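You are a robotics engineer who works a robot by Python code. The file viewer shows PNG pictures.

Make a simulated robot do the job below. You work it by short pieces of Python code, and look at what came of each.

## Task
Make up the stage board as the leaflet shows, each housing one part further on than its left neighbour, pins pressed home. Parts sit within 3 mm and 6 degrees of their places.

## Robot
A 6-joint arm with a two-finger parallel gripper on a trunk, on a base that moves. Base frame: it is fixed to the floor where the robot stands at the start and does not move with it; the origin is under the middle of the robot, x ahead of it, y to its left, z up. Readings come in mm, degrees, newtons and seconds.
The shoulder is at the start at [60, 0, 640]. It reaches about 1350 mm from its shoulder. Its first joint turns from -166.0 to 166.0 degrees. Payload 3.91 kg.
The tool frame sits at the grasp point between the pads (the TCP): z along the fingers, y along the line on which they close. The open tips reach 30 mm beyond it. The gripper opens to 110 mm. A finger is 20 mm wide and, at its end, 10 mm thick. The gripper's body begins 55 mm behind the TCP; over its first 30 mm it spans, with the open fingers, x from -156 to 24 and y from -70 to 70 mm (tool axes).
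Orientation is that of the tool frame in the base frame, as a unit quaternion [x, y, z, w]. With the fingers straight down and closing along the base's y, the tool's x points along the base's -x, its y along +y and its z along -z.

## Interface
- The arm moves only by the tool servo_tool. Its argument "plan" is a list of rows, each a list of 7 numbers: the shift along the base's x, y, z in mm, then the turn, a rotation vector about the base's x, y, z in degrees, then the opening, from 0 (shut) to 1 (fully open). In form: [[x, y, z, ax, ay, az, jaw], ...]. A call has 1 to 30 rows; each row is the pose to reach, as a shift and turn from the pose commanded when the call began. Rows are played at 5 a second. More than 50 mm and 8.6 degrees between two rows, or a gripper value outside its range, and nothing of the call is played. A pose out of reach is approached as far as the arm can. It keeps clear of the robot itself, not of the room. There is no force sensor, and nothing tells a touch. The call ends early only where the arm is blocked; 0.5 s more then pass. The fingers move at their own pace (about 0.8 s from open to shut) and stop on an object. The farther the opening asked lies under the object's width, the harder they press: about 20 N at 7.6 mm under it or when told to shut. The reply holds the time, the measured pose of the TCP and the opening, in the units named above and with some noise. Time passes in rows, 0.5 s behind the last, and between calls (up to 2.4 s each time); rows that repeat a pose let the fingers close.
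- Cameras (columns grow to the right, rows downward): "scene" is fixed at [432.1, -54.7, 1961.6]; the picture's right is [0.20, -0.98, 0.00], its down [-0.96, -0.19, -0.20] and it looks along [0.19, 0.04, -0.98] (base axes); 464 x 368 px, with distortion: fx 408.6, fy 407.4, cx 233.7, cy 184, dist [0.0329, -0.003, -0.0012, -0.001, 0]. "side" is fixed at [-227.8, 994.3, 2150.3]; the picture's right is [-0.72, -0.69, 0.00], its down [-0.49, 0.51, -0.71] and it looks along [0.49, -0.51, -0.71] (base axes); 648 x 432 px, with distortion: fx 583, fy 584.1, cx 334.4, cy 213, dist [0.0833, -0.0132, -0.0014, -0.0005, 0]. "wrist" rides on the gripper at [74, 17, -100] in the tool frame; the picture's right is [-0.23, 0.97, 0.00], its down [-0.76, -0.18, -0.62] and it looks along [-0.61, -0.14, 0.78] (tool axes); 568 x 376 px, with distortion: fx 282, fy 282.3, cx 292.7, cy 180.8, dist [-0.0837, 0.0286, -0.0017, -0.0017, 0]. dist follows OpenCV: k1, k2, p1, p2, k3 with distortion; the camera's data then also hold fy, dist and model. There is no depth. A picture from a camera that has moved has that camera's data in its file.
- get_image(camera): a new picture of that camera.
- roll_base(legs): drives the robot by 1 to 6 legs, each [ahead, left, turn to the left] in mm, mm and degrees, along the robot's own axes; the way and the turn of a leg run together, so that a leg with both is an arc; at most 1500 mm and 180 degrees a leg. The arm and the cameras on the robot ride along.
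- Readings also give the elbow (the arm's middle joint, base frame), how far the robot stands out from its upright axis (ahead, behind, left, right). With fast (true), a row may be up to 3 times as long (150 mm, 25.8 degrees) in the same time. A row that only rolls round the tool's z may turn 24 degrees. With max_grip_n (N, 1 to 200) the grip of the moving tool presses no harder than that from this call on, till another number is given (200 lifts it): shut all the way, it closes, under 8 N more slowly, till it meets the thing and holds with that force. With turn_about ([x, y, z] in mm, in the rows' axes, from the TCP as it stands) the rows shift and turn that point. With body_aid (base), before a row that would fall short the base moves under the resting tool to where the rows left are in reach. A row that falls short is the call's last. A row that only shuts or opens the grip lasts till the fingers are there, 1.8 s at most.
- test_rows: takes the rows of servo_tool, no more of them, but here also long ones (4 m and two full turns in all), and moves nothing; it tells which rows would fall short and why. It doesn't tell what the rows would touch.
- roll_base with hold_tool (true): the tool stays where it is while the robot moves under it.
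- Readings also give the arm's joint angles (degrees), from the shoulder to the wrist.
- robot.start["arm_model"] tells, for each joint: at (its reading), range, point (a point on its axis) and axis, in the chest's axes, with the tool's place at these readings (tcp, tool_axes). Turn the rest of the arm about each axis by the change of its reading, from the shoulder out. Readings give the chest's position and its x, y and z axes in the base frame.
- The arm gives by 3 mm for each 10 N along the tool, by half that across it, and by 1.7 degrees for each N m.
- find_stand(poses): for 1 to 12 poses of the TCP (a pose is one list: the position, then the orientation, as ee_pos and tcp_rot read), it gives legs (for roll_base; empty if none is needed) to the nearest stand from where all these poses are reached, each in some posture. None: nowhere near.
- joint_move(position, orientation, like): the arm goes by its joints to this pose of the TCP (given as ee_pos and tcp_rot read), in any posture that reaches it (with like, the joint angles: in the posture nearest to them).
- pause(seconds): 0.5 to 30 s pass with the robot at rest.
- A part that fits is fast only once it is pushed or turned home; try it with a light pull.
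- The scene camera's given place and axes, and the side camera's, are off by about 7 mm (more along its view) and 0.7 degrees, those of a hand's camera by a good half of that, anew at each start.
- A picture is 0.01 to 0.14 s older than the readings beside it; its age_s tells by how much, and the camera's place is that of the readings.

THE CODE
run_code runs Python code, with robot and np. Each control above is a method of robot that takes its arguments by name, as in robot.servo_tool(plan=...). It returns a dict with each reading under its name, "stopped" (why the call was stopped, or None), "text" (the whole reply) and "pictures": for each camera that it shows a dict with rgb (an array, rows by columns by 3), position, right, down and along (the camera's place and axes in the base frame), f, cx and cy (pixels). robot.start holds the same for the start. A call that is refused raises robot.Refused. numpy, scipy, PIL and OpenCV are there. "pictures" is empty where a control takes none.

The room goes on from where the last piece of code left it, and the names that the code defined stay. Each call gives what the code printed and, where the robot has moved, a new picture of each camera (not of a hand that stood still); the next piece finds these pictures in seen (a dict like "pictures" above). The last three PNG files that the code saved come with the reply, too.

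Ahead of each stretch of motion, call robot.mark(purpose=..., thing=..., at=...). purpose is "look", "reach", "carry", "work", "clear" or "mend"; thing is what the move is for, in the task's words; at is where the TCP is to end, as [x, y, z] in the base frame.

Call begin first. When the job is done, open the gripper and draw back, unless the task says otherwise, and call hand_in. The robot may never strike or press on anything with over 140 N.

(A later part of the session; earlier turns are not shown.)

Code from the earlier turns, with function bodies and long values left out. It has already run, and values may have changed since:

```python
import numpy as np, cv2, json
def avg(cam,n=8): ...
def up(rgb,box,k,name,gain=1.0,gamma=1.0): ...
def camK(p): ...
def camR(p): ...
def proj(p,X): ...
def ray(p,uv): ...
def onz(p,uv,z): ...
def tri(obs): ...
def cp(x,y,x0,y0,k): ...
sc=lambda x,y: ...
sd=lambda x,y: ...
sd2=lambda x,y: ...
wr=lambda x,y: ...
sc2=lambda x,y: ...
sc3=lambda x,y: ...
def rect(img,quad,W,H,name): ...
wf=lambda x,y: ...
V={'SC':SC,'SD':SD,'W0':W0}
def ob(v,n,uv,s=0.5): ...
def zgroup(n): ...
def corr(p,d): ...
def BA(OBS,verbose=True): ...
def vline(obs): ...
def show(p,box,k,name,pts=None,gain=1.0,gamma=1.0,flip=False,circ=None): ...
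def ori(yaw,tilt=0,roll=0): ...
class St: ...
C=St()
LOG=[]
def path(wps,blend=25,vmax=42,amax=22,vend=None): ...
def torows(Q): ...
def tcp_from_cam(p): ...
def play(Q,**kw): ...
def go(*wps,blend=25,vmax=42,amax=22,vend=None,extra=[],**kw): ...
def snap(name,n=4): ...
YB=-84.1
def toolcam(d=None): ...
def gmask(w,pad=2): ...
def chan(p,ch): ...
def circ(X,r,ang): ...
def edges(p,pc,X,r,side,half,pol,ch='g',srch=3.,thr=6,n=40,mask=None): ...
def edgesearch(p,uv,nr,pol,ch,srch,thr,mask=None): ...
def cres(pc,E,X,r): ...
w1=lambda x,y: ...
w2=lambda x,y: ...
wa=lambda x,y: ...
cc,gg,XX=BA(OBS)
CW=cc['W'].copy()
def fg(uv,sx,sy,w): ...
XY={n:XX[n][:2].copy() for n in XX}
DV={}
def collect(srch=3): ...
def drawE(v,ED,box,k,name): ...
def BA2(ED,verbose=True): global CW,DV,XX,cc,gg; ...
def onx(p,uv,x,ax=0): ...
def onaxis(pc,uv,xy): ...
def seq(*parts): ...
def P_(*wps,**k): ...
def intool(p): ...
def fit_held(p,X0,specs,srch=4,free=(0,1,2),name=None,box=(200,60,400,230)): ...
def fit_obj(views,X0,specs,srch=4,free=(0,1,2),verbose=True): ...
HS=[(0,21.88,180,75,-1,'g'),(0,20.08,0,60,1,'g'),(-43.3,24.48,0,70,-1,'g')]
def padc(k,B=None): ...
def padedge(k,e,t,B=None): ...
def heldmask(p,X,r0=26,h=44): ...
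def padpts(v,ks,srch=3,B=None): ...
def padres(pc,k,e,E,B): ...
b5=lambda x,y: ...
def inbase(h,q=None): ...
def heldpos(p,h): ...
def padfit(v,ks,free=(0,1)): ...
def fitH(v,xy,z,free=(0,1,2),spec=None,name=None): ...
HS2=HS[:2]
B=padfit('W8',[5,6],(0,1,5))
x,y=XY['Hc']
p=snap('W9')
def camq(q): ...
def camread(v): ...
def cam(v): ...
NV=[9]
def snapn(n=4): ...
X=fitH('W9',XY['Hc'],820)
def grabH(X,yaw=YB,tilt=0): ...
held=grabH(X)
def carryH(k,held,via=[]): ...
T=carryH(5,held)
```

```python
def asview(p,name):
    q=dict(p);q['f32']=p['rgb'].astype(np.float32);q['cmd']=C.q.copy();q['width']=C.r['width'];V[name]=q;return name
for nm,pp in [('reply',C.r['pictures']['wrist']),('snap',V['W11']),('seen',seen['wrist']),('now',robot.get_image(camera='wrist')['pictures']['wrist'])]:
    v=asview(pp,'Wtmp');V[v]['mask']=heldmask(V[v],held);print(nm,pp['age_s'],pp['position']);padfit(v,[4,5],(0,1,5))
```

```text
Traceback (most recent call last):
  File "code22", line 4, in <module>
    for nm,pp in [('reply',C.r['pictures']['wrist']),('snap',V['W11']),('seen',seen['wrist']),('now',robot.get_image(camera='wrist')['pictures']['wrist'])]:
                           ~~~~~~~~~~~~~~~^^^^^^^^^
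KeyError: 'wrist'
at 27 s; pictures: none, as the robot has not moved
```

```python
print(C.r['pictures'].keys(),C.r['text'])
for nm,pp in [('snap',V['W11']),('seen',seen['wrist']),('now',robot.get_image(camera='wrist')['pictures']['wrist'])]:
    v=asview(pp,'Wtmp');V[v]['mask']=heldmask(V[v],held);print(nm,pp['age_s'],pp['position']);padfit(v,[4,5],(0,1,5))
for l in LOG: print(l[0][:3],l[1]-l[0][:3],l[3]-l[0][:3])
```

```text
dict_keys([]) time_s: 27.4
ee_pos: [623.6, -146.7, 841.5]
tcp_rot: [0.67, 0.743, 0.001, 0.0]
width: 43.6
joint angles: [14.7, 1.3, 0.0, 113.0, 0.2, 65.4, 69.3]
elbow: [120.6, -17.9, 1231.3]
joints allow a turn about the tool's z of: [100.0, -240.0]
robot x, y, heading: [0.7, 1.3, -0.1]
stands out: [684.0, 305.0, 305.0, 310.0]
chest position: [62.4, 0.4, 638.7]
chest axes: [[1.0, 0.0, -0.003], [0.0, 1.0, 0.0005], [0.003, -0.0005, 1.0]]
snap 0.02 [632.2 -71.7 942.8]
board diff [-0.47  0.56  0.    0.    0.    1.15] [(4, 2, 6, -0.09), (4, 3, 14, -0.47), (5, 0, 6, -0.18), (5, 1, 14, -0.59), (5, 2, 6, -0.04)]
seen 0.02 [632.2 -71.7 942.8]
board diff [-0.47  0.6   0.    0.    0.    1.15] [(4, 2, 6, -0.09), (4, 3, 14, -0.39), (5, 0, 6, -0.16), (5, 1, 14, -0.66), (5, 2, 6, -0.03)]
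now 0.02 [632.2 -71.7 942.8]
board diff [-0.47  0.58  0.    0.    0.    1.18] [(4, 2, 6, -0.09), (4, 3, 14, -0.46), (5, 0, 6, -0.18), (5, 1, 14, -0.59), (5, 2, 6, -0.04)]
[540. 385. 985.] [-2.4  0.7  0.9] [-1.77  0.11 -0.28]
[614. 342. 885.] [-3.  -0.6 -0.4] [-0.37  0.13 -0.59]
[617.74 337.55 816.5 ] [-1.04 -2.25  0.5 ] [ 0.24 -1.87  1.79]
[606.  20. 915.] [0.  2.1 0.6] [0.82 2.08 1.  ]
[ 630. -223.  908.] [-0.4 -0.8 -0.5] [ 0.1  -0.9  -0.48]
[ 629.77 -216.46  843.  ] [-2.07 -0.24  0.3 ] [-2.22  0.41  0.3 ]
[ 631.27 -216.46  833.8 ] [-1.27 -0.24  1.4 ] [ 0.49 -1.33  1.35]
[ 631.27 -216.46  882.  ] [-1.37 -0.64  1.9 ] [0.07 0.18 2.43]
[684.93 202.59 868.  ] [-3.43  0.41  1.5 ] [-1.24  0.9   0.25]
[686.44 201.21 815.9 ] [-2.44 -2.01 -0.1 ] [-1.68 -1.83  0.17]
[ 622.84 -145.29  841.77] [ 0.76 -1.41 -0.27] [ 0.51 -1.44  0.74]
at 27 s; pictures: none, as the robot has not moved
```

```python
def seatH(k,T,held):
    x,y=C.q[:2]+.6*(T[:2]-C.q[:2]);z0=C.q[2];z1=.5*(T[2]+z0-9)-.8
    play([np.array([x,y,z0+(z1-z0)*f,YB,0,0,35]) for f in(.2,.55,.83,1)])
    v=snapn();V[v]['mask']=heldmask(V[v],held);B=padfit(v,[j for j in(k-1,k) if j>0],(0,1,5))
    h=fit_held(V[v],held,HS2);rel=C.q[:3]+inbase(h)-padc(k,B);print('SEAT rel',rel);show(V[v],(150,0,450,230),4,'a.png')
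    return rel
rel=seatH(5,T,held)
```

```text
t 28.4 n 4 cmd [ 622.56 -144.95  832.46  -84.1     0.      0.  ] ee-cmd [-0.36 -1.25  0.34] cam-cmd [-0.31 -1.34  2.08] rot [ 0.1  -0.16  0.06] w 43.6 stop None
board diff [-0.22  0.13  0.    0.    0.   -1.03] [(4, 0, 3, -0.16), (4, 2, 6, -0.13), (4, 3, 14, -0.45), (5, 0, 5, -0.03), (5, 1, 14, -0.6), (5, 2, 5, -0.0)]
fit [1.89 0.4  4.91] n [23, 33] med 0.11 per [-0.01, 0.0]
SEAT rel [-0.09  0.23 44.3 ]
at 28 s; pictures: scene, wrist, side, a.png
```

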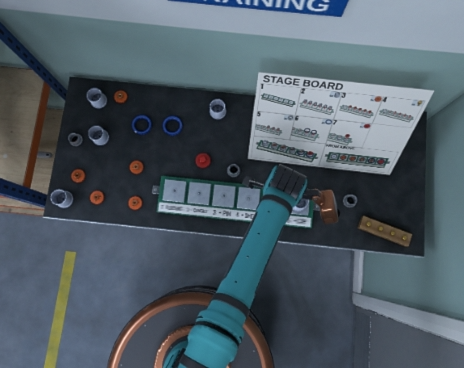

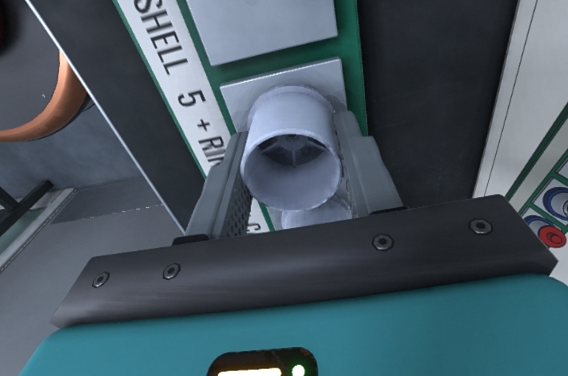

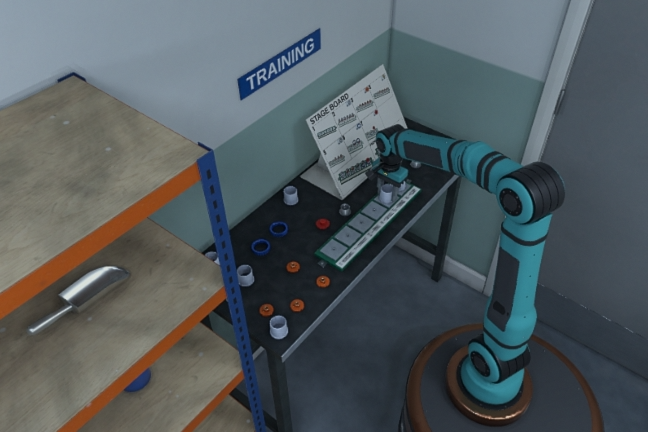

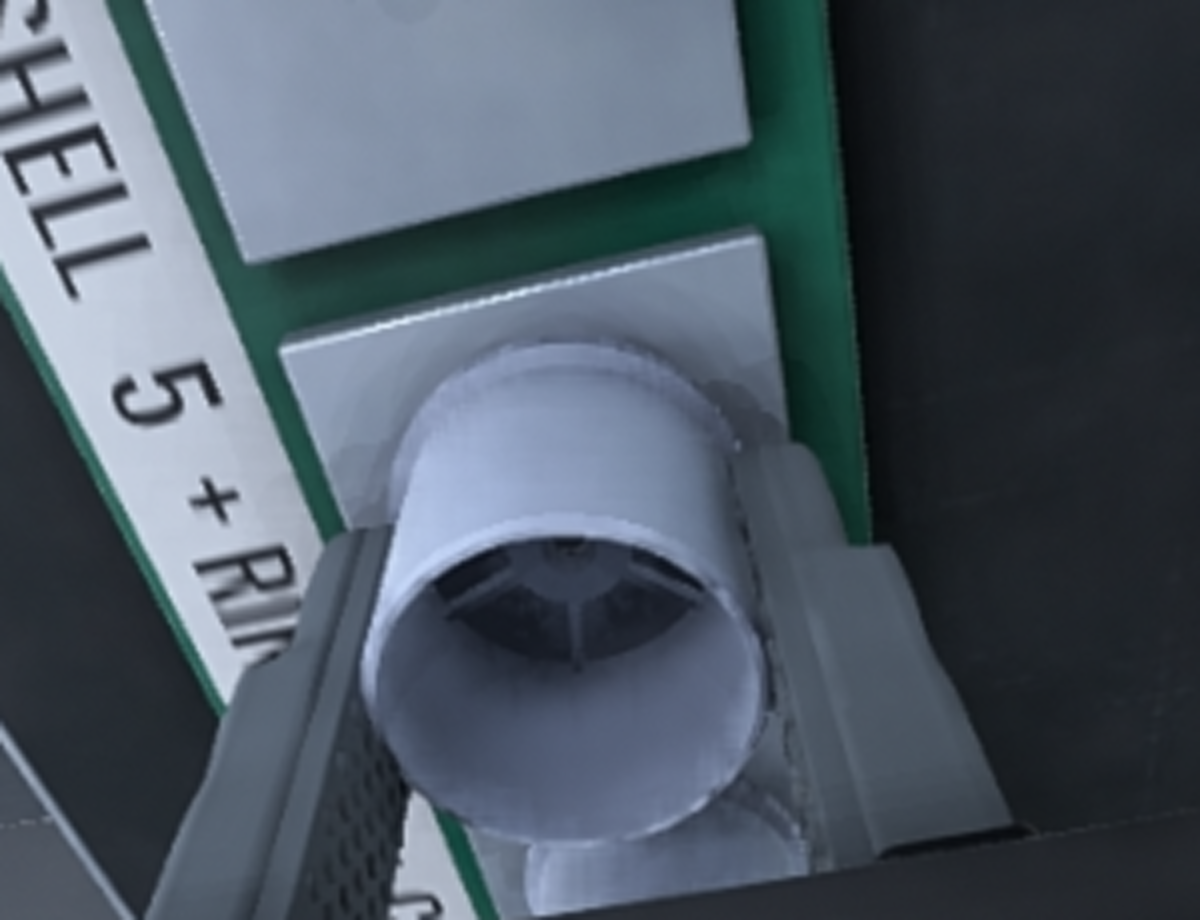

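```python
th=np.radians(5.6);U=np.array([np.cos(th),np.sin(th),0]);Vv=np.array([-np.sin(th),np.cos(th),0]);uv_=lambda X:np.array([X@U,X@Vv,X[2]])
X,e=tri([(cam('SC'),cp(1027,48,0,0,3)),(cam('SD'),cp(769,112,0,0,2.4))]);print('sign',uv_(X),e)
print('table back',[uv_(onz(cam('SC'),a,777)) for a in(sc(175,35),sc(1090,128),(426,112))],[uv_(onz(cam('W1'),wa(*a),777)) for a in[(5,640),(170,495)]])
for n in['lBL','lTL','lBR','lTR','tcR','Hf','He','Ha','Ce','Sa','Sb','Sc','K','Pa','Pd']: print(n,uv_(XX[n]))
print('lBL wrist',uv_(onz(cam('W4'),cp(1280,494,100,0,3.8),780)))
print('rack',uv_(np.r_[vline([(cam('SC'),(20,195)),(cam('SD'),(228,270)),(cam('W0'),(385,140))]),0]),uv_(np.r_[vline([(cam('SD'),(237,270)),(cam('W0'),wa(415*2.6/2.5,420*2.6/2.5))]),0]))
tc=toolcam()
for a in[(28,297),(1348,143),(185,474),(1243,303)]: print('rail',onx(tc,wa(*a),24),onx(tc,wa(*a),18))
S1,_=avg('side',6);S2,_=avg('scene',6)
q=C.q;R=ori(*q[3:]);pts=[q[:3]+R@[x,y,z] for x,y,z in[(74,17,-100),(90,17,-100),(-156,0,-55),(-156,0,-85),(24,70,-55),(24,-70,-55),(0,0,-205)]]
show(S1,(350,115,450,215),12,'a.png',proj(cam('SD'),pts),1.3,.8);show(S2,(235,150,355,240),11,'b.png',proj(cam('SC'),pts),1.3,.8);
```

```text
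sign [ 938.91 -276.06 1202.98] [0.7, 0.7]
table back [array([928.59, 452.49, 777.  ]), array([ 929.63, -114.84,  777.  ]), array([ 929.3 , -646.88,  777.  ])] [array([931.28, 391.49, 777.  ]), array([928.65, 289.97, 777.  ])]
lBL [ 727.2  -118.17  780.17]
lTL [ 877.44 -119.   1041.31]
lBR [ 722.2  -544.    776.19]
lTR [ 874.99 -544.76 1038.07]
tcR [ 493.82 -649.61  771.82]
Hf [866.1  -13.77 819.99]
He [860.74 352.92 819.98]
Ha [548.66 400.68 819.98]
Ce [879.52 286.93 790.56]
Sa [728.56 400.36 802.77]
Sb [684.77 -79.7  802.77]
Sc [ 629.41 -425.13  802.77]
K [705.62  14.21 794.79]
Pa [ 566.02 -480.4   797.25]
Pd [ 538.27 -582.29  797.25]
lBL wrist [ 727.57 -117.94  780.  ]
rack [547.44 525.93   0.  ] [541.13 508.22   0.  ]
rail [ 24.    52.84 -73.98] [ 18.    57.23 -70.6 ]
rail [ 24.   -51.79 -73.53] [ 18.   -60.25 -70.1 ]
rail [ 24.    52.35 -55.69] [ 18.    56.68 -50.07]
rail [ 24.   -51.95 -56.4 ] [ 18.   -60.43 -50.86]
at 28 s; pictures: a.png, b.png
```

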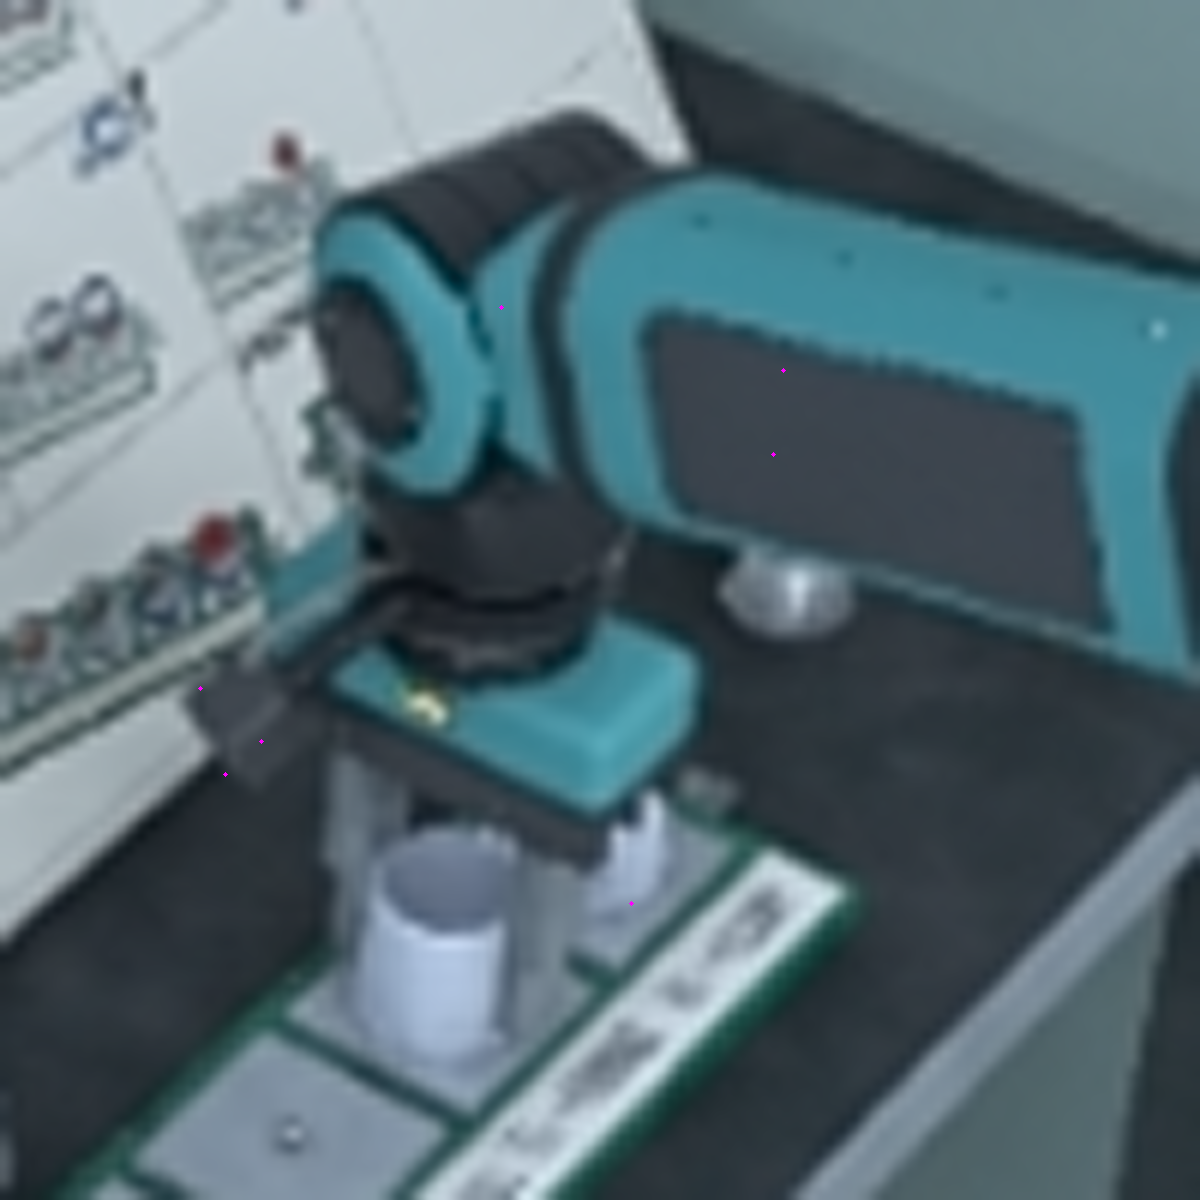

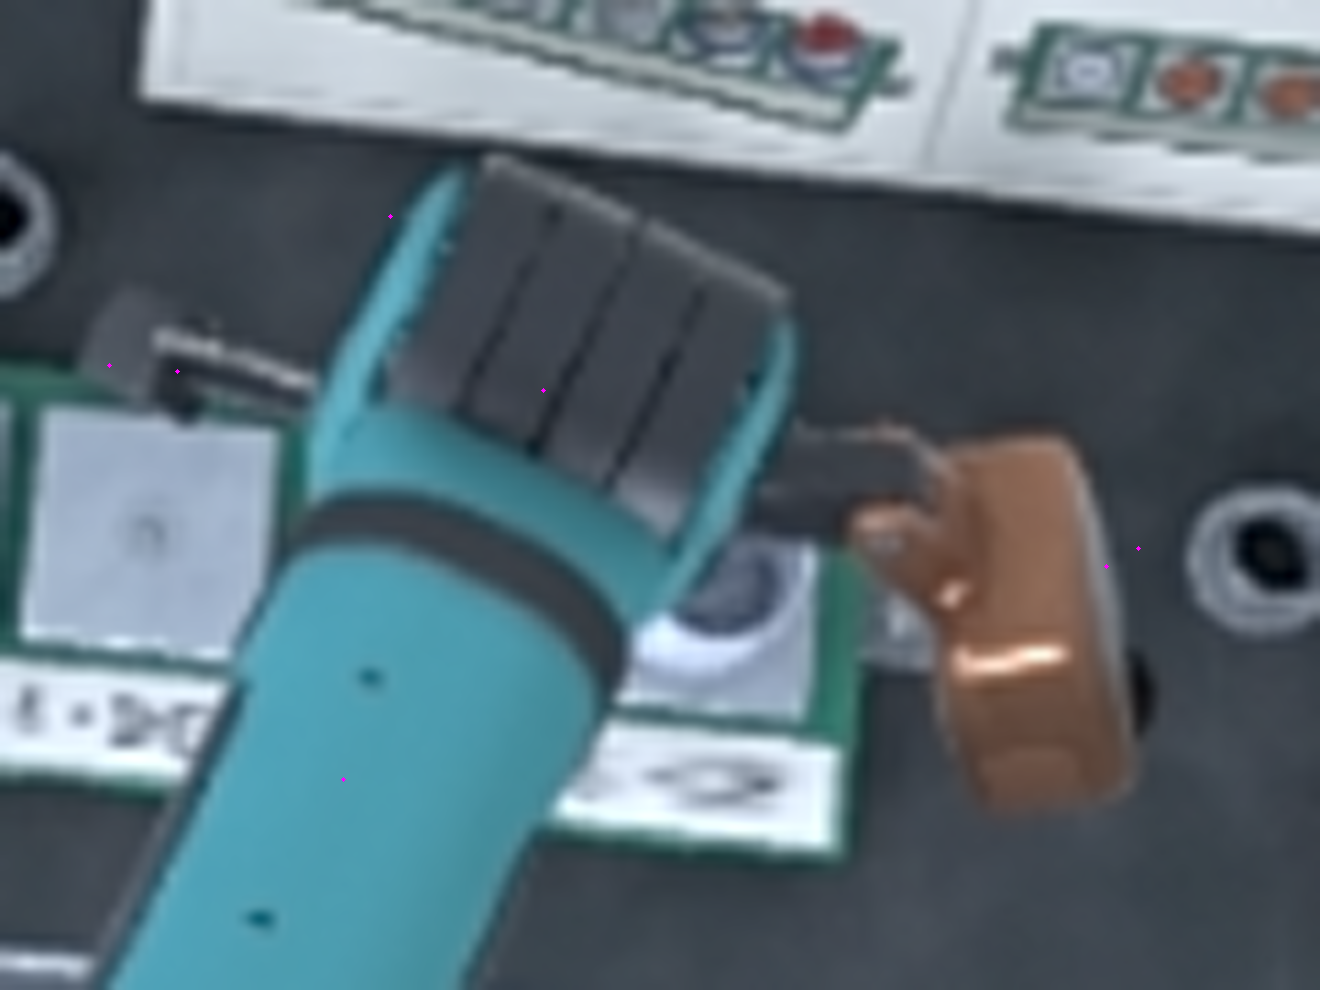

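```python
def hand_pts(w=62):
    P=[[x,y,z] for x in(-26,24) for y in(-56,56) for z in(-55,-105)]+[[x,y,z] for x in(-156,-100) for y in(-70,35) for z in(-55,-125)]
    P+=[[x,y,z] for x,y,z in[(96,5,-108),(92,36,-108),(80,3,-88),(76,34,-88),(80,3,-128),(76,34,-128)]]
    P+=[[x,s*(w/2+t),z] for x in(-10,10) for s in(-1,1) for t,z in((10,30),(14,0),(20,-55))]
    return np.array(P,float)
def clearance(Q):
    out=dict(wall=1e3,rack=1e3,rwall=1e3,leaf=1e3)
    for q in Q:
        R=ori(*q[3:6]);P=q[:3]+hand_pts(q[6])@R.T
        Wc=q[:3]+R@[0,0,-205];d=Wc[:2]-[60,0];d=np.r_[d/np.linalg.norm(d),0];n=np.array([-d[1],d[0],0])
        P=np.vstack([P]+[Wc+s*42*n+46*(np.cos(a)*d+np.sin(a)*np.array([0,0,1])) for s in(-1,1) for a in np.linspace(0,6.28,13)])
        u,v,z=P@U,P@Vv,P[:,2]
        out['wall']=min(out['wall'],938-u.max());out['rwall']=min(out['rwall'],v.min()+657)
        m=u>515
        if m.any(): out['rack']=min(out['rack'],505-v[m].max())
        df=((727+(z-780)*150/261)-u)*.867;dl=np.maximum(v+118,-545-v);dt=z-1045
        out['leaf']=min(out['leaf'],np.max([df,dl,dt],0).min())
    return {k:round(float(x)) for k,x in out.items()}
x,y=C.q[:2];hx,hy=XY['Hf']
Q1=seq(('jaw',62),P_((x,y,886,YB,0,0,64),(680,15,905,-128,8,0,66),(790,62,895,-158,18,0,66),(hx-5,hy,872,-165,20,0,66),blend=40))
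print(len(Q1),clearance(Q1),robot.test_rows(plan=torows(Q1))['text'])
Q2=Q1+[np.array([hx,hy,824,-165,20,0,60])];print(clearance(Q2[-1:]),robot.test_rows(plan=torows(Q2))['text'])
for k in(4,3):
    Q3=Q2+[np.r_[hx,hy,890,-165,20,0,60],np.r_[padc(k)[:2],890,-165,20,0,60],np.r_[padc(k)[:2],842,-165,20,0,60]];print(k,clearance(Q3[-2:]),robot.test_rows(plan=torows(Q3))['text'])
```

```text
16 {'wall': 22, 'rack': 462, 'rwall': 296, 'leaf': 38} every row is in reach
{'wall': 17, 'rack': 463, 'rwall': 578, 'leaf': 39} every row is in reach
4 {'wall': 278, 'rack': 581, 'rwall': 460, 'leaf': 102} every row is in reach
3 {'wall': 278, 'rack': 509, 'rwall': 532, 'leaf': 102} every row is in reach
at 28 s; pictures: scene, wrist, side
```

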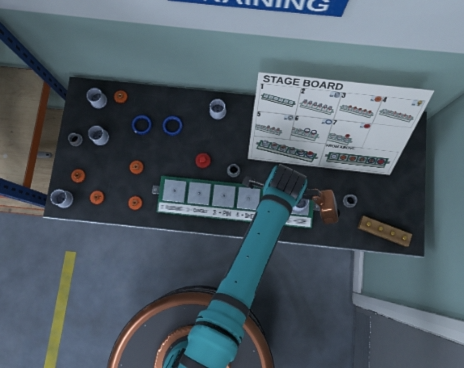

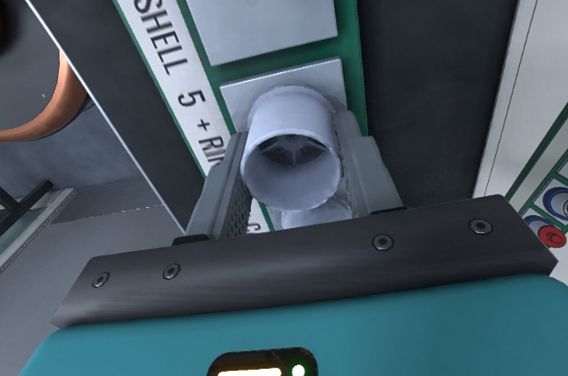

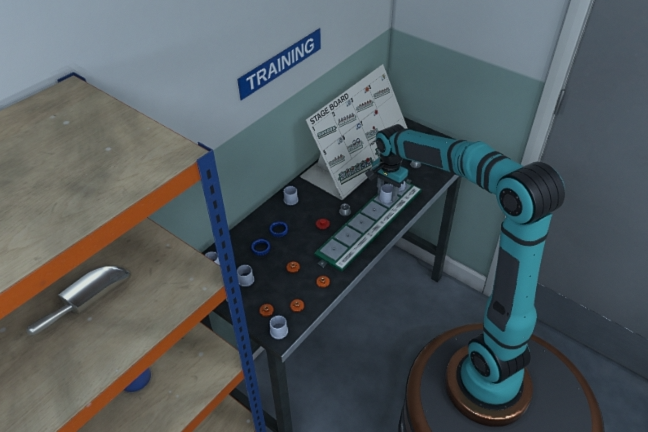

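```python
HP={}
def releaseH(k,w=62,z=882):
    x,y=C.q[:2];o=C.q[3:].copy()
    robot.mark(purpose='clear',thing='housing',at=[round(x),round(y),z])
    play(seq(('jaw',w),P_((x,y,z,*o,w))))
    v=snapn();B=padfit(v,[j for j in(k-1,k) if j>0],(0,1,5));X=fitH(v,padc(k)[:2],838,spec=HS2);HP[k]=X-padc(k,B);print('PLACED',k,HP[k]);return v
HP[6]=np.array([.83,-.35,43.1])
releaseH(5)
robot.mark(purpose='reach',thing='housing',at=[863,71,824])
Q=path([(680,15,905,-128,8,0,66),(790,62,895,-158,18,0,66),(hx-5,hy,872,-165,20,0,66)],blend=40);print(clearance(Q))
play(Q);v=snapn();X=fitH(v,XY['Hf'],820,name='a.png');X2=fitH(v,XY['Hf'],820,free=(0,1))
```

```text
t 29.9 n 4 cmd [ 622.56 -144.95  882.    -84.1     0.      0.  ] ee-cmd [ 0.54  0.25 -1.  ] cam-cmd [-0.25  0.23 -0.89] rot [ 0.14 -0.05  0.02] w 62.4 stop None
board diff [-0.64  0.04  0.    0.    0.    1.1 ] [(4, 2, 5, -0.13), (4, 3, 14, -0.38), (5, 0, 14, 0.0), (5, 1, 14, -0.5), (5, 2, 12, -0.0)]
fit [ 622.03 -143.24  838.41] n [39, 40] med 0.12 per [0.0, -0.01]
PLACED 5 [ 0.38  0.19 43.21]
{'wall': 22, 'rack': 462, 'rwall': 301, 'leaf': 38}
t 33.9 n 14 cmd [ 858.31   70.81  872.   -165.     20.      0.  ] ee-cmd [-3.11 -1.21  1.  ] cam-cmd [-2.41 -0.59  0.76] rot [-0.17 -0.21 -0.  ] w 65.5 stop None
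fit [864.35  73.74 820.18] n [40, 37, 40] med 0.24 per [0.0, -0.24, 0.2]
fit [864.32  73.75 820.  ] n [40, 37, 39] med 0.25 per [0.01, -0.25, 0.25]
at 34 s; pictures: scene, wrist, side, a.png
```

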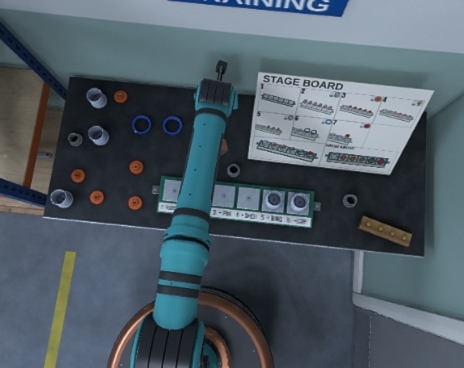

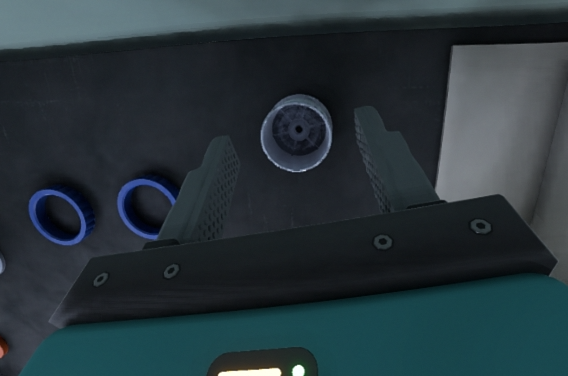

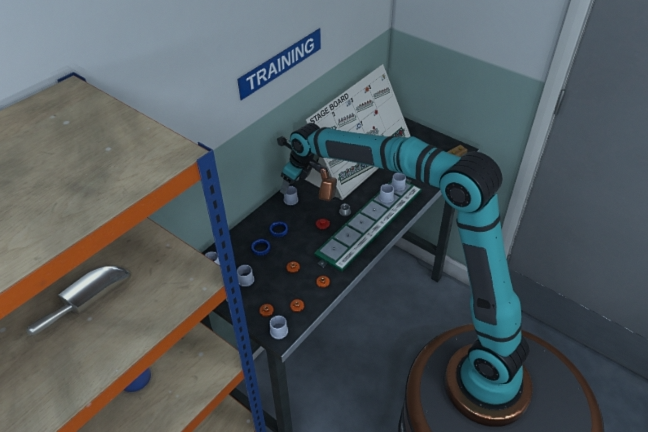

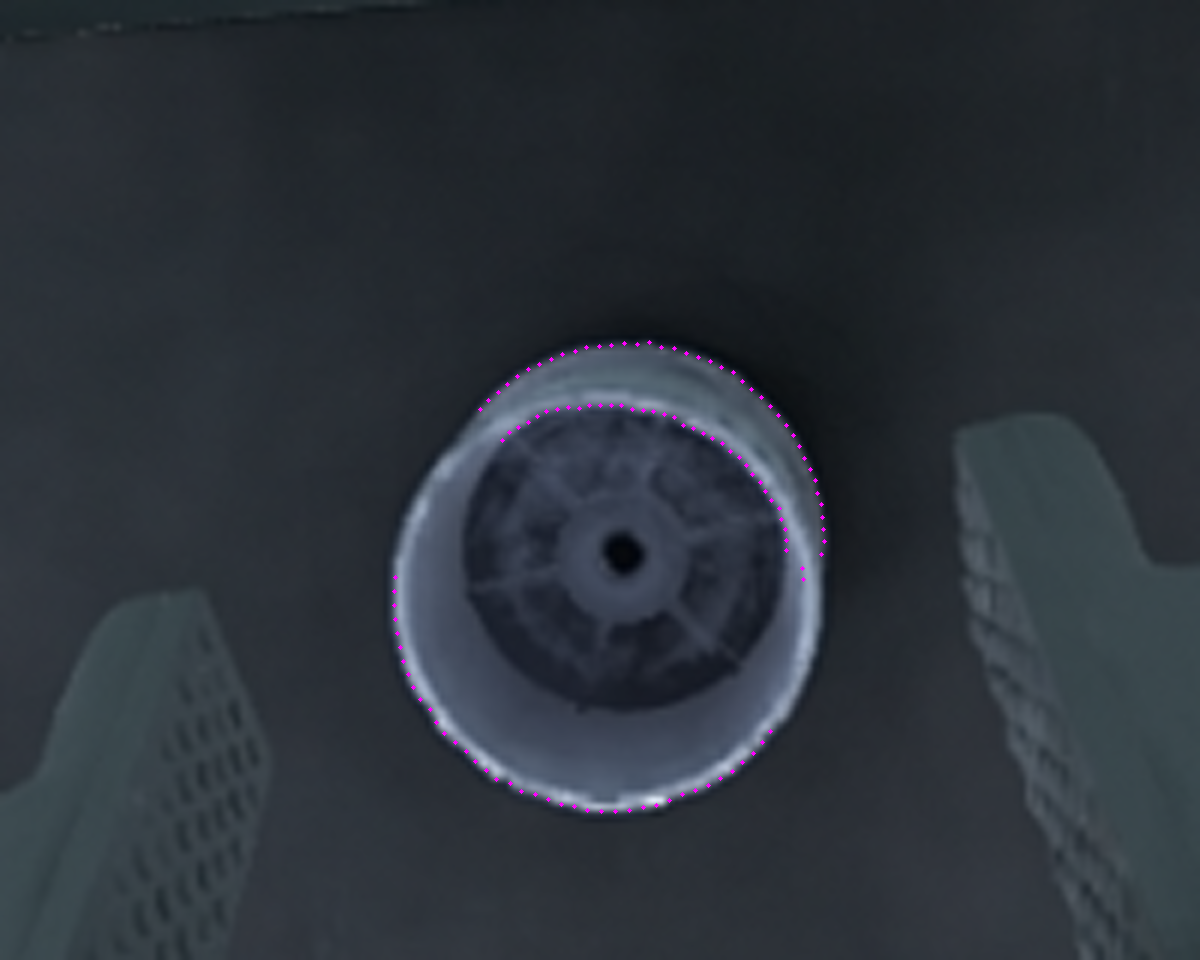

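```python
def totool(X): return (ori(*C.q[3:]).T@(np.array(X)-C.q[:3]))*[1,-1,-1]
def cylmask(v,X,r_top,r_bot,h):
    m=gmask(V[v]['width']).astype(np.uint8);a=np.linspace(0,6.28,30)
    pts=np.vstack([circ(X,r_top,a),circ(np.array(X)-[0,0,h],r_bot,a)])
    cv2.fillConvexPoly(m,cv2.convexHull(np.int32(proj(cam(v),pts))),1);return cv2.dilate(m,np.ones((5,5),np.uint8))>0
def grabH(X,dz=-3.2):
    x,y=X[:2];z=X[2]+dz;o=C.q[3:].copy()
    r=play(seq(P_((x,y,z+25,*o,62),(x,y,z,*o,58),vend=8),('jaw',35)))
    v=snapn();Y=fitH(v,X[:2],X[2],name='b.png');h=totool(Y);print('held',h);return h
def carryH(k,held,via=[],o=(YB,0,0),zc=884):
    T=padc(k)+[0,0,43.5]-inbase(held,np.r_[0,0,0,o])
    robot.mark(purpose='carry',thing='housing',at=[round(a) for a in T])
    x,y=C.q[:2]
    Q=path([(x,y,zc,*C.q[3:],35),*via,(T[0],T[1],zc,*o,35),(T[0],T[1],T[2]+9,*o,35)],blend=30,vend=8);print(clearance(Q));play(Q)
    v=snapn();Y=C.q[:3]+inbase(held);V[v]['mask']=cylmask(v,Y,24,26,44);B=padfit(v,[j for j in(k-1,k,k+1) if 0<j<7 and (j<=k or o[1])],(0,1,5))
    Y2=fitH(v,Y[:2],Y[2],spec=HS2,name='a.png');print('slip',Y2-Y)
    T=padc(k,B)+[0,0,43.3]-inbase(held);print('target-cmd',T-C.q[:3]);return T
def seatH(k,T,held):
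    x,y=C.q[:2]+.7*(T[:2]-C.q[:2]);z0=C.q[2];z1=.5*(T[2]+z0-9)-.8;o=C.q[3:].copy()
    play([np.array([x,y,z0+(z1-z0)*f,*o,35]) for f in(.2,.55,.83,1)])
    v=snapn();Y=C.q[:3]+inbase(held);V[v]['mask']=cylmask(v,Y,24,26,44);B=padfit(v,[j for j in(k-1,k) if j>0],(0,1,5))
    Y2=fitH(v,Y[:2],Y[2],spec=HS2,name='a.png');rel=Y2-padc(k,B);print('SEAT rel',rel,'by held',Y-padc(k,B));return rel
held=grabH(np.array([864.0,73.2,820]),4)
```

```text
t 35.6 n 5 cmd [ 864.    73.2  824.  -165.    20.     0. ] ee-cmd [-1.7 -0.4  0.2] cam-cmd [-1.09  0.01 -0.82] rot [-0.18 -0.03  0.15] w 43.3 stop None
fit [863.26  73.48 821.01] n [30, 38, 29] med 0.29 per [-0.05, -0.25, 0.35]
held [-1.63  0.46 -2.59]
at 36 s; pictures: scene, wrist, side, b.png
```

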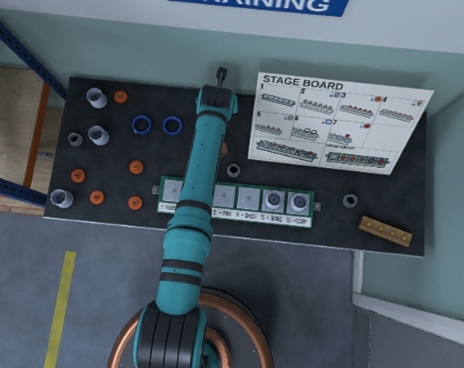

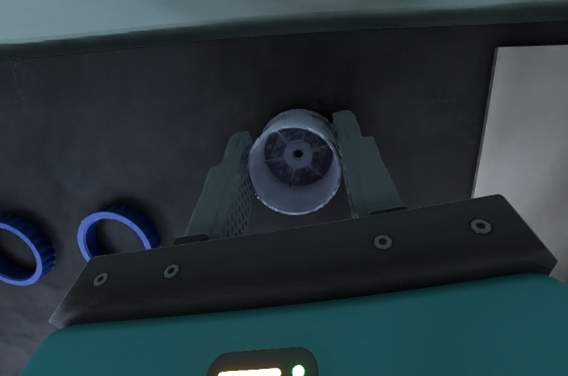

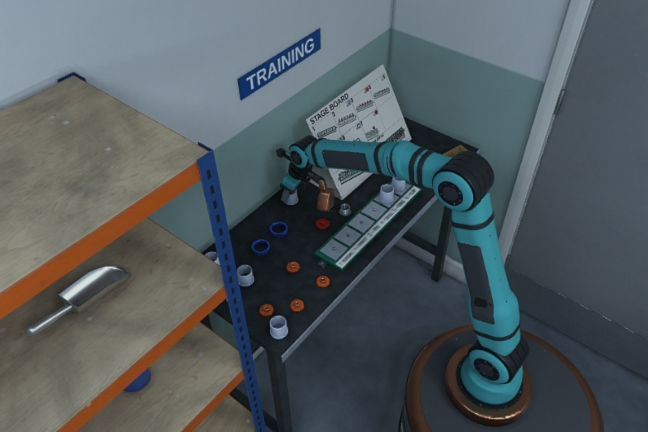

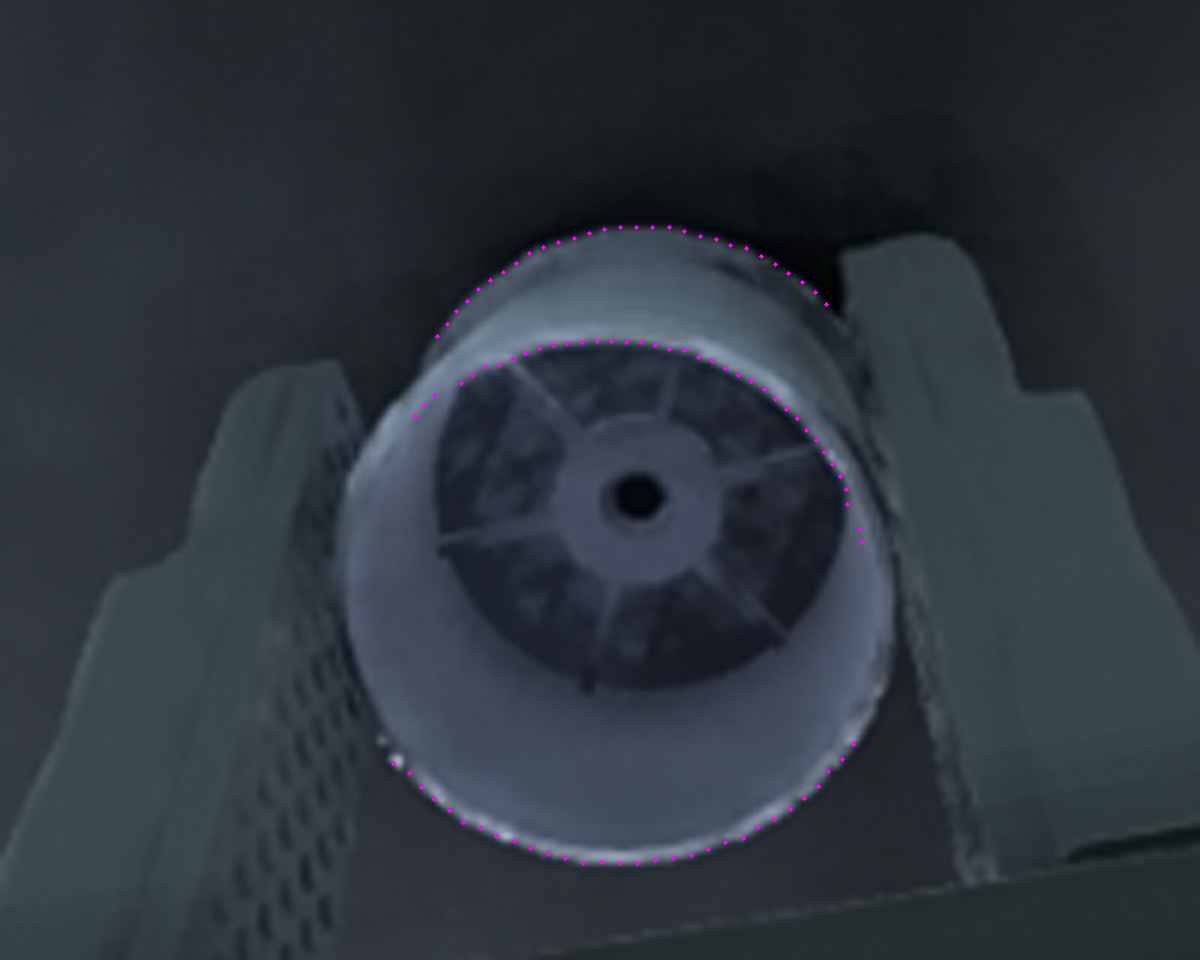

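```python
T=carryH(4,held,via=[(720,35,895,-150,20,0,35)],o=(-132,20,0),zc=893)
```

```text
{'wall': 16, 'rack': 461, 'rwall': 372, 'leaf': 37}
t 39.0 n 13 cmd [ 616.04  -71.58  849.59 -132.     20.      0.  ] ee-cmd [-1.74 -2.72 -1.19] cam-cmd [-1.14 -1.07 -0.56] rot [-0.02 -0.15 -0.14] w 43.3 stop None
board diff [0.43 2.32 0.   0.   0.   0.58] [(3, 0, 13, -0.55), (3, 1, 14, -0.23), (3, 2, 13, 0.14), (3, 3, 10, -1.05), (4, 0, 9, 0.32), (4, 1, 8, -0.22), (5, 0, 12, 1.19)]
fit [615.24 -71.78 846.99] n [22, 37] med 0.23 per [-0.03, 0.01]
slip [-0.03 -0.03  0.39]
target-cmd [ 0.43  2.32 -8.62]
at 39 s; pictures: scene, wrist, side, a.png
```

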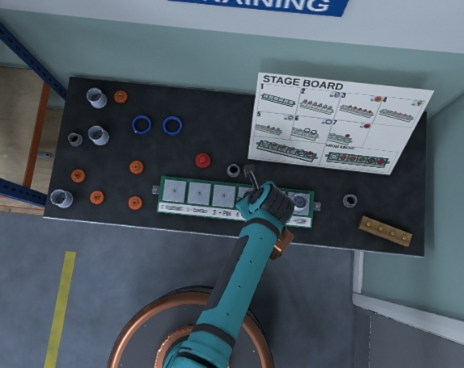

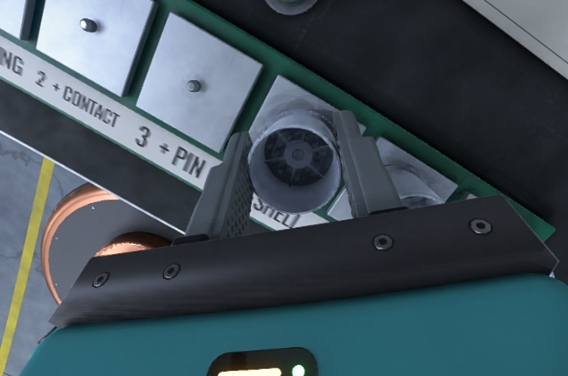

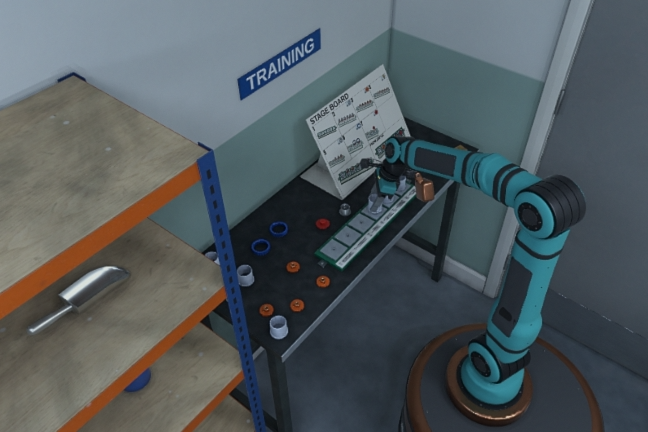

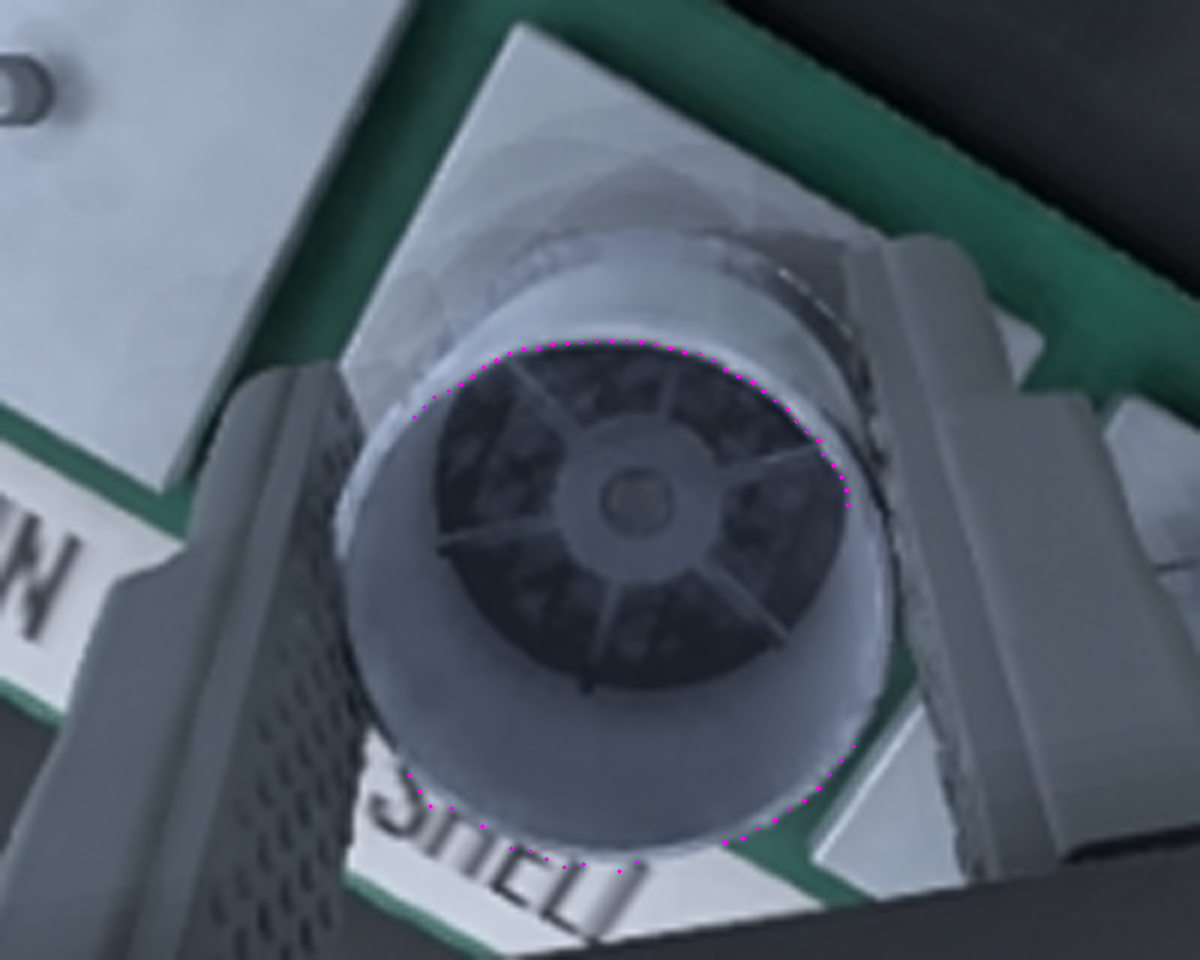

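```python
rel=seatH(4,T,held)
```

```text
t 40.0 n 4 cmd [ 616.34  -69.96  839.98 -132.     20.      0.  ] ee-cmd [-2.14 -0.14  0.72] cam-cmd [-0.65  0.09  1.73] rot [-0.1  -0.06 -0.21] w 43.3 stop None
board diff [-0.   0.7  0.   0.   0.  -1.4] [(3, 0, 14, -0.17), (3, 1, 14, -0.04), (3, 2, 12, 0.05), (3, 3, 9, -1.2), (4, 0, 7, 0.71), (4, 1, 8, -0.29)]
fit [615.55 -70.19 837.38] n [17, 37] med 0.19 per [0.02, -0.0]
SEAT rel [ 0.29  0.86 44.67] by held [ 0.31  0.92 44.29]
at 40 s; pictures: scene, wrist, side, a.png
```

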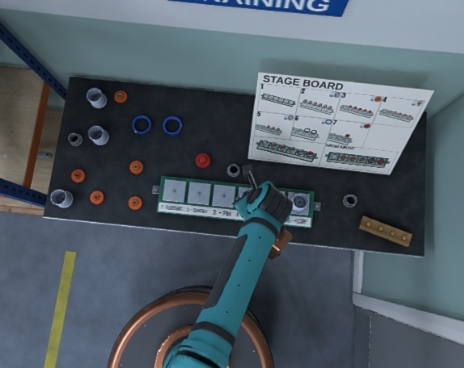

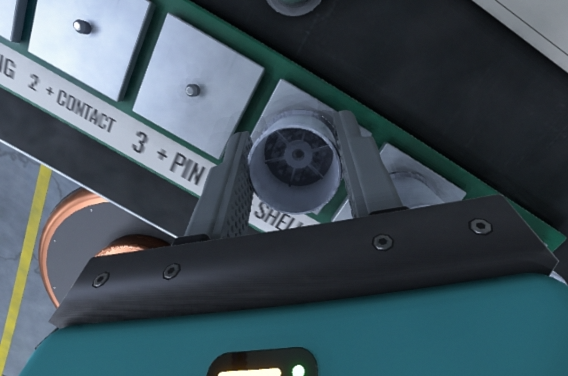

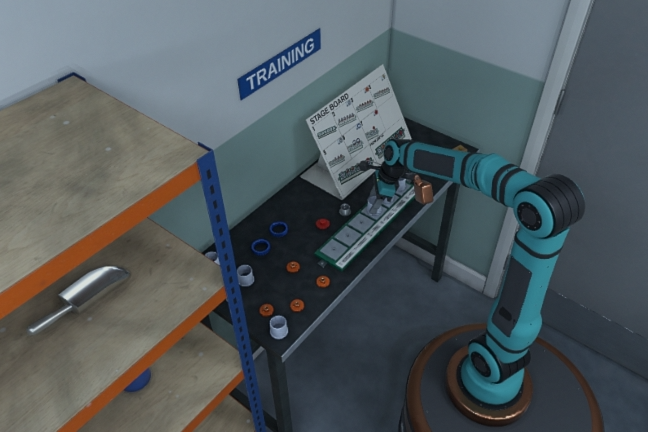

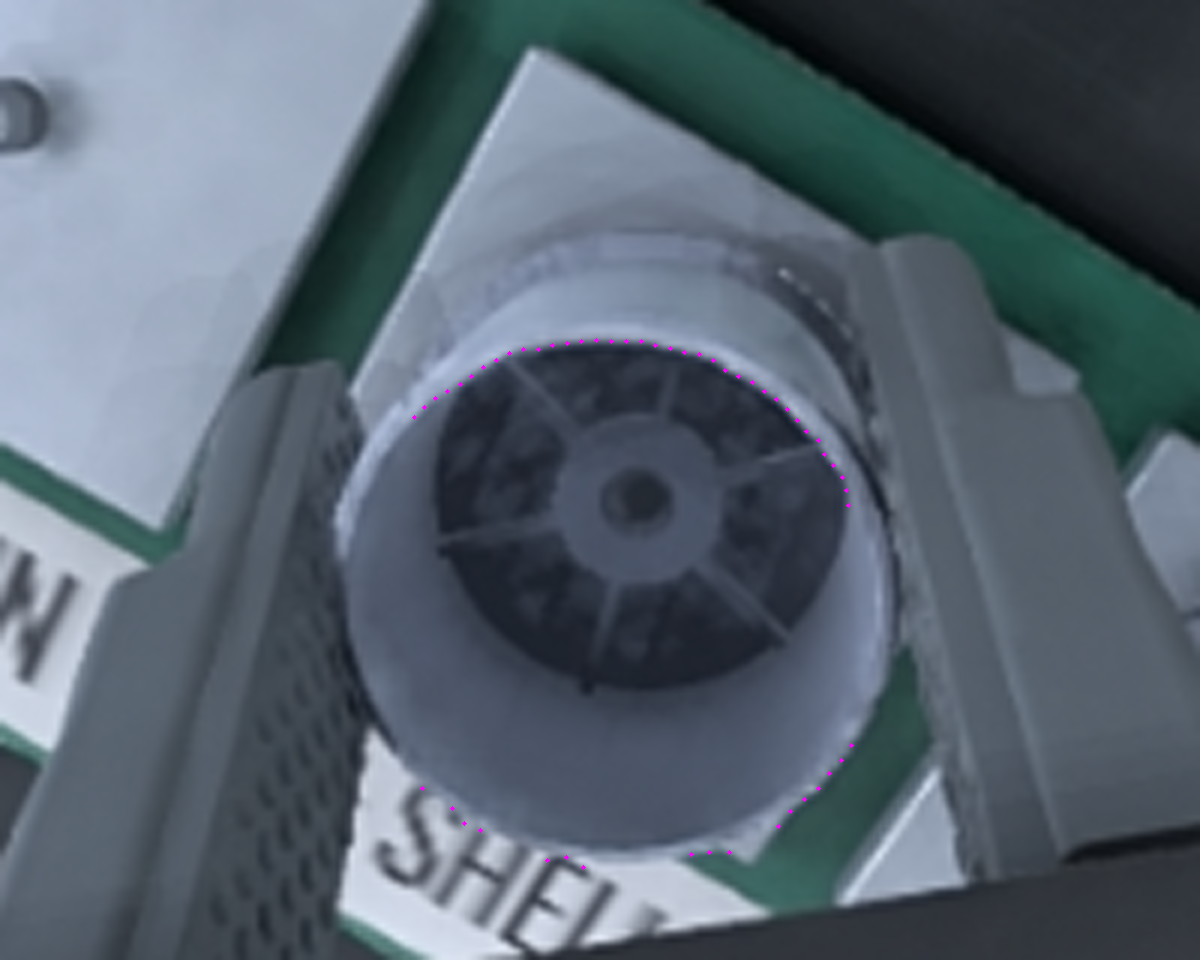

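```python
releaseH(4,58,890)
def reachH(n,via,o=(YB,0,0)):
    x,y=XY[n];robot.mark(purpose='reach',thing='housing',at=[round(x),round(y),817])
    Q=path([*via,(x,y,868,*o,66)],blend=40);print(clearance(Q));play(Q)
    v=snapn();X=fitH(v,XY[n],820,name='c.png');X[:2]=.6*X[:2]+.4*XY[n];X[2]=.5*(X[2]+820);return X
X=reachH('Hd',[(700,350,895,YB,0,0,66)])
held=grabH(X)
```

```text
t 41.7 n 4 cmd [ 616.34  -69.96  890.   -132.     20.      0.  ] ee-cmd [-1.34  0.26  0.1 ] cam-cmd [-0.26 -0.37 -0.44] rot [-0.02  0.05 -0.18] w 58.5 stop None
board diff [0.22 0.9  0.   0.   0.   0.76] [(3, 0, 14, -0.23), (3, 1, 14, -0.09), (3, 2, 11, 0.12), (3, 3, 14, -0.4), (4, 0, 11, 0.39), (4, 1, 14, -0.22), (4, 2, 7, -0.25), (4, 3, 11, -0.02)]
fit [615.6  -70.08 838.46] n [27, 40] med 0.14 per [-0.0, -0.02]
PLACED 4 [ 0.11  0.76 43.6 ]
{'wall': 132, 'rack': 81, 'rwall': 383, 'leaf': 85}
t 45.7 n 14 cmd [710.72 399.67 868.   -84.1    0.     0.  ] ee-cmd [-2.12 -2.87 -1.4 ] cam-cmd [-0.12 -1.39 -1.27] rot [-0.15  0.17  0.  ] w 66.3 stop None
fit [709.79 401.12 821.18] n [40, 40, 40] med 0.14 per [-0.01, -0.01, 0.31]
t 47.4 n 5 cmd [710.16 400.54 817.39 -84.1    0.     0.  ] ee-cmd [-1.66  0.56  1.01] cam-cmd [-0.47  0.49  0.6 ] rot [-0.3  -0.05  0.01] w 43.3 stop None
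fit [709.98 398.89 820.32] n [34, 34, 36] med 0.14 per [-0.0, 0.01, -0.49]
held [-1.62  0.36  2.93]
at 47 s; pictures: scene, wrist, side, c.png, b.png
```

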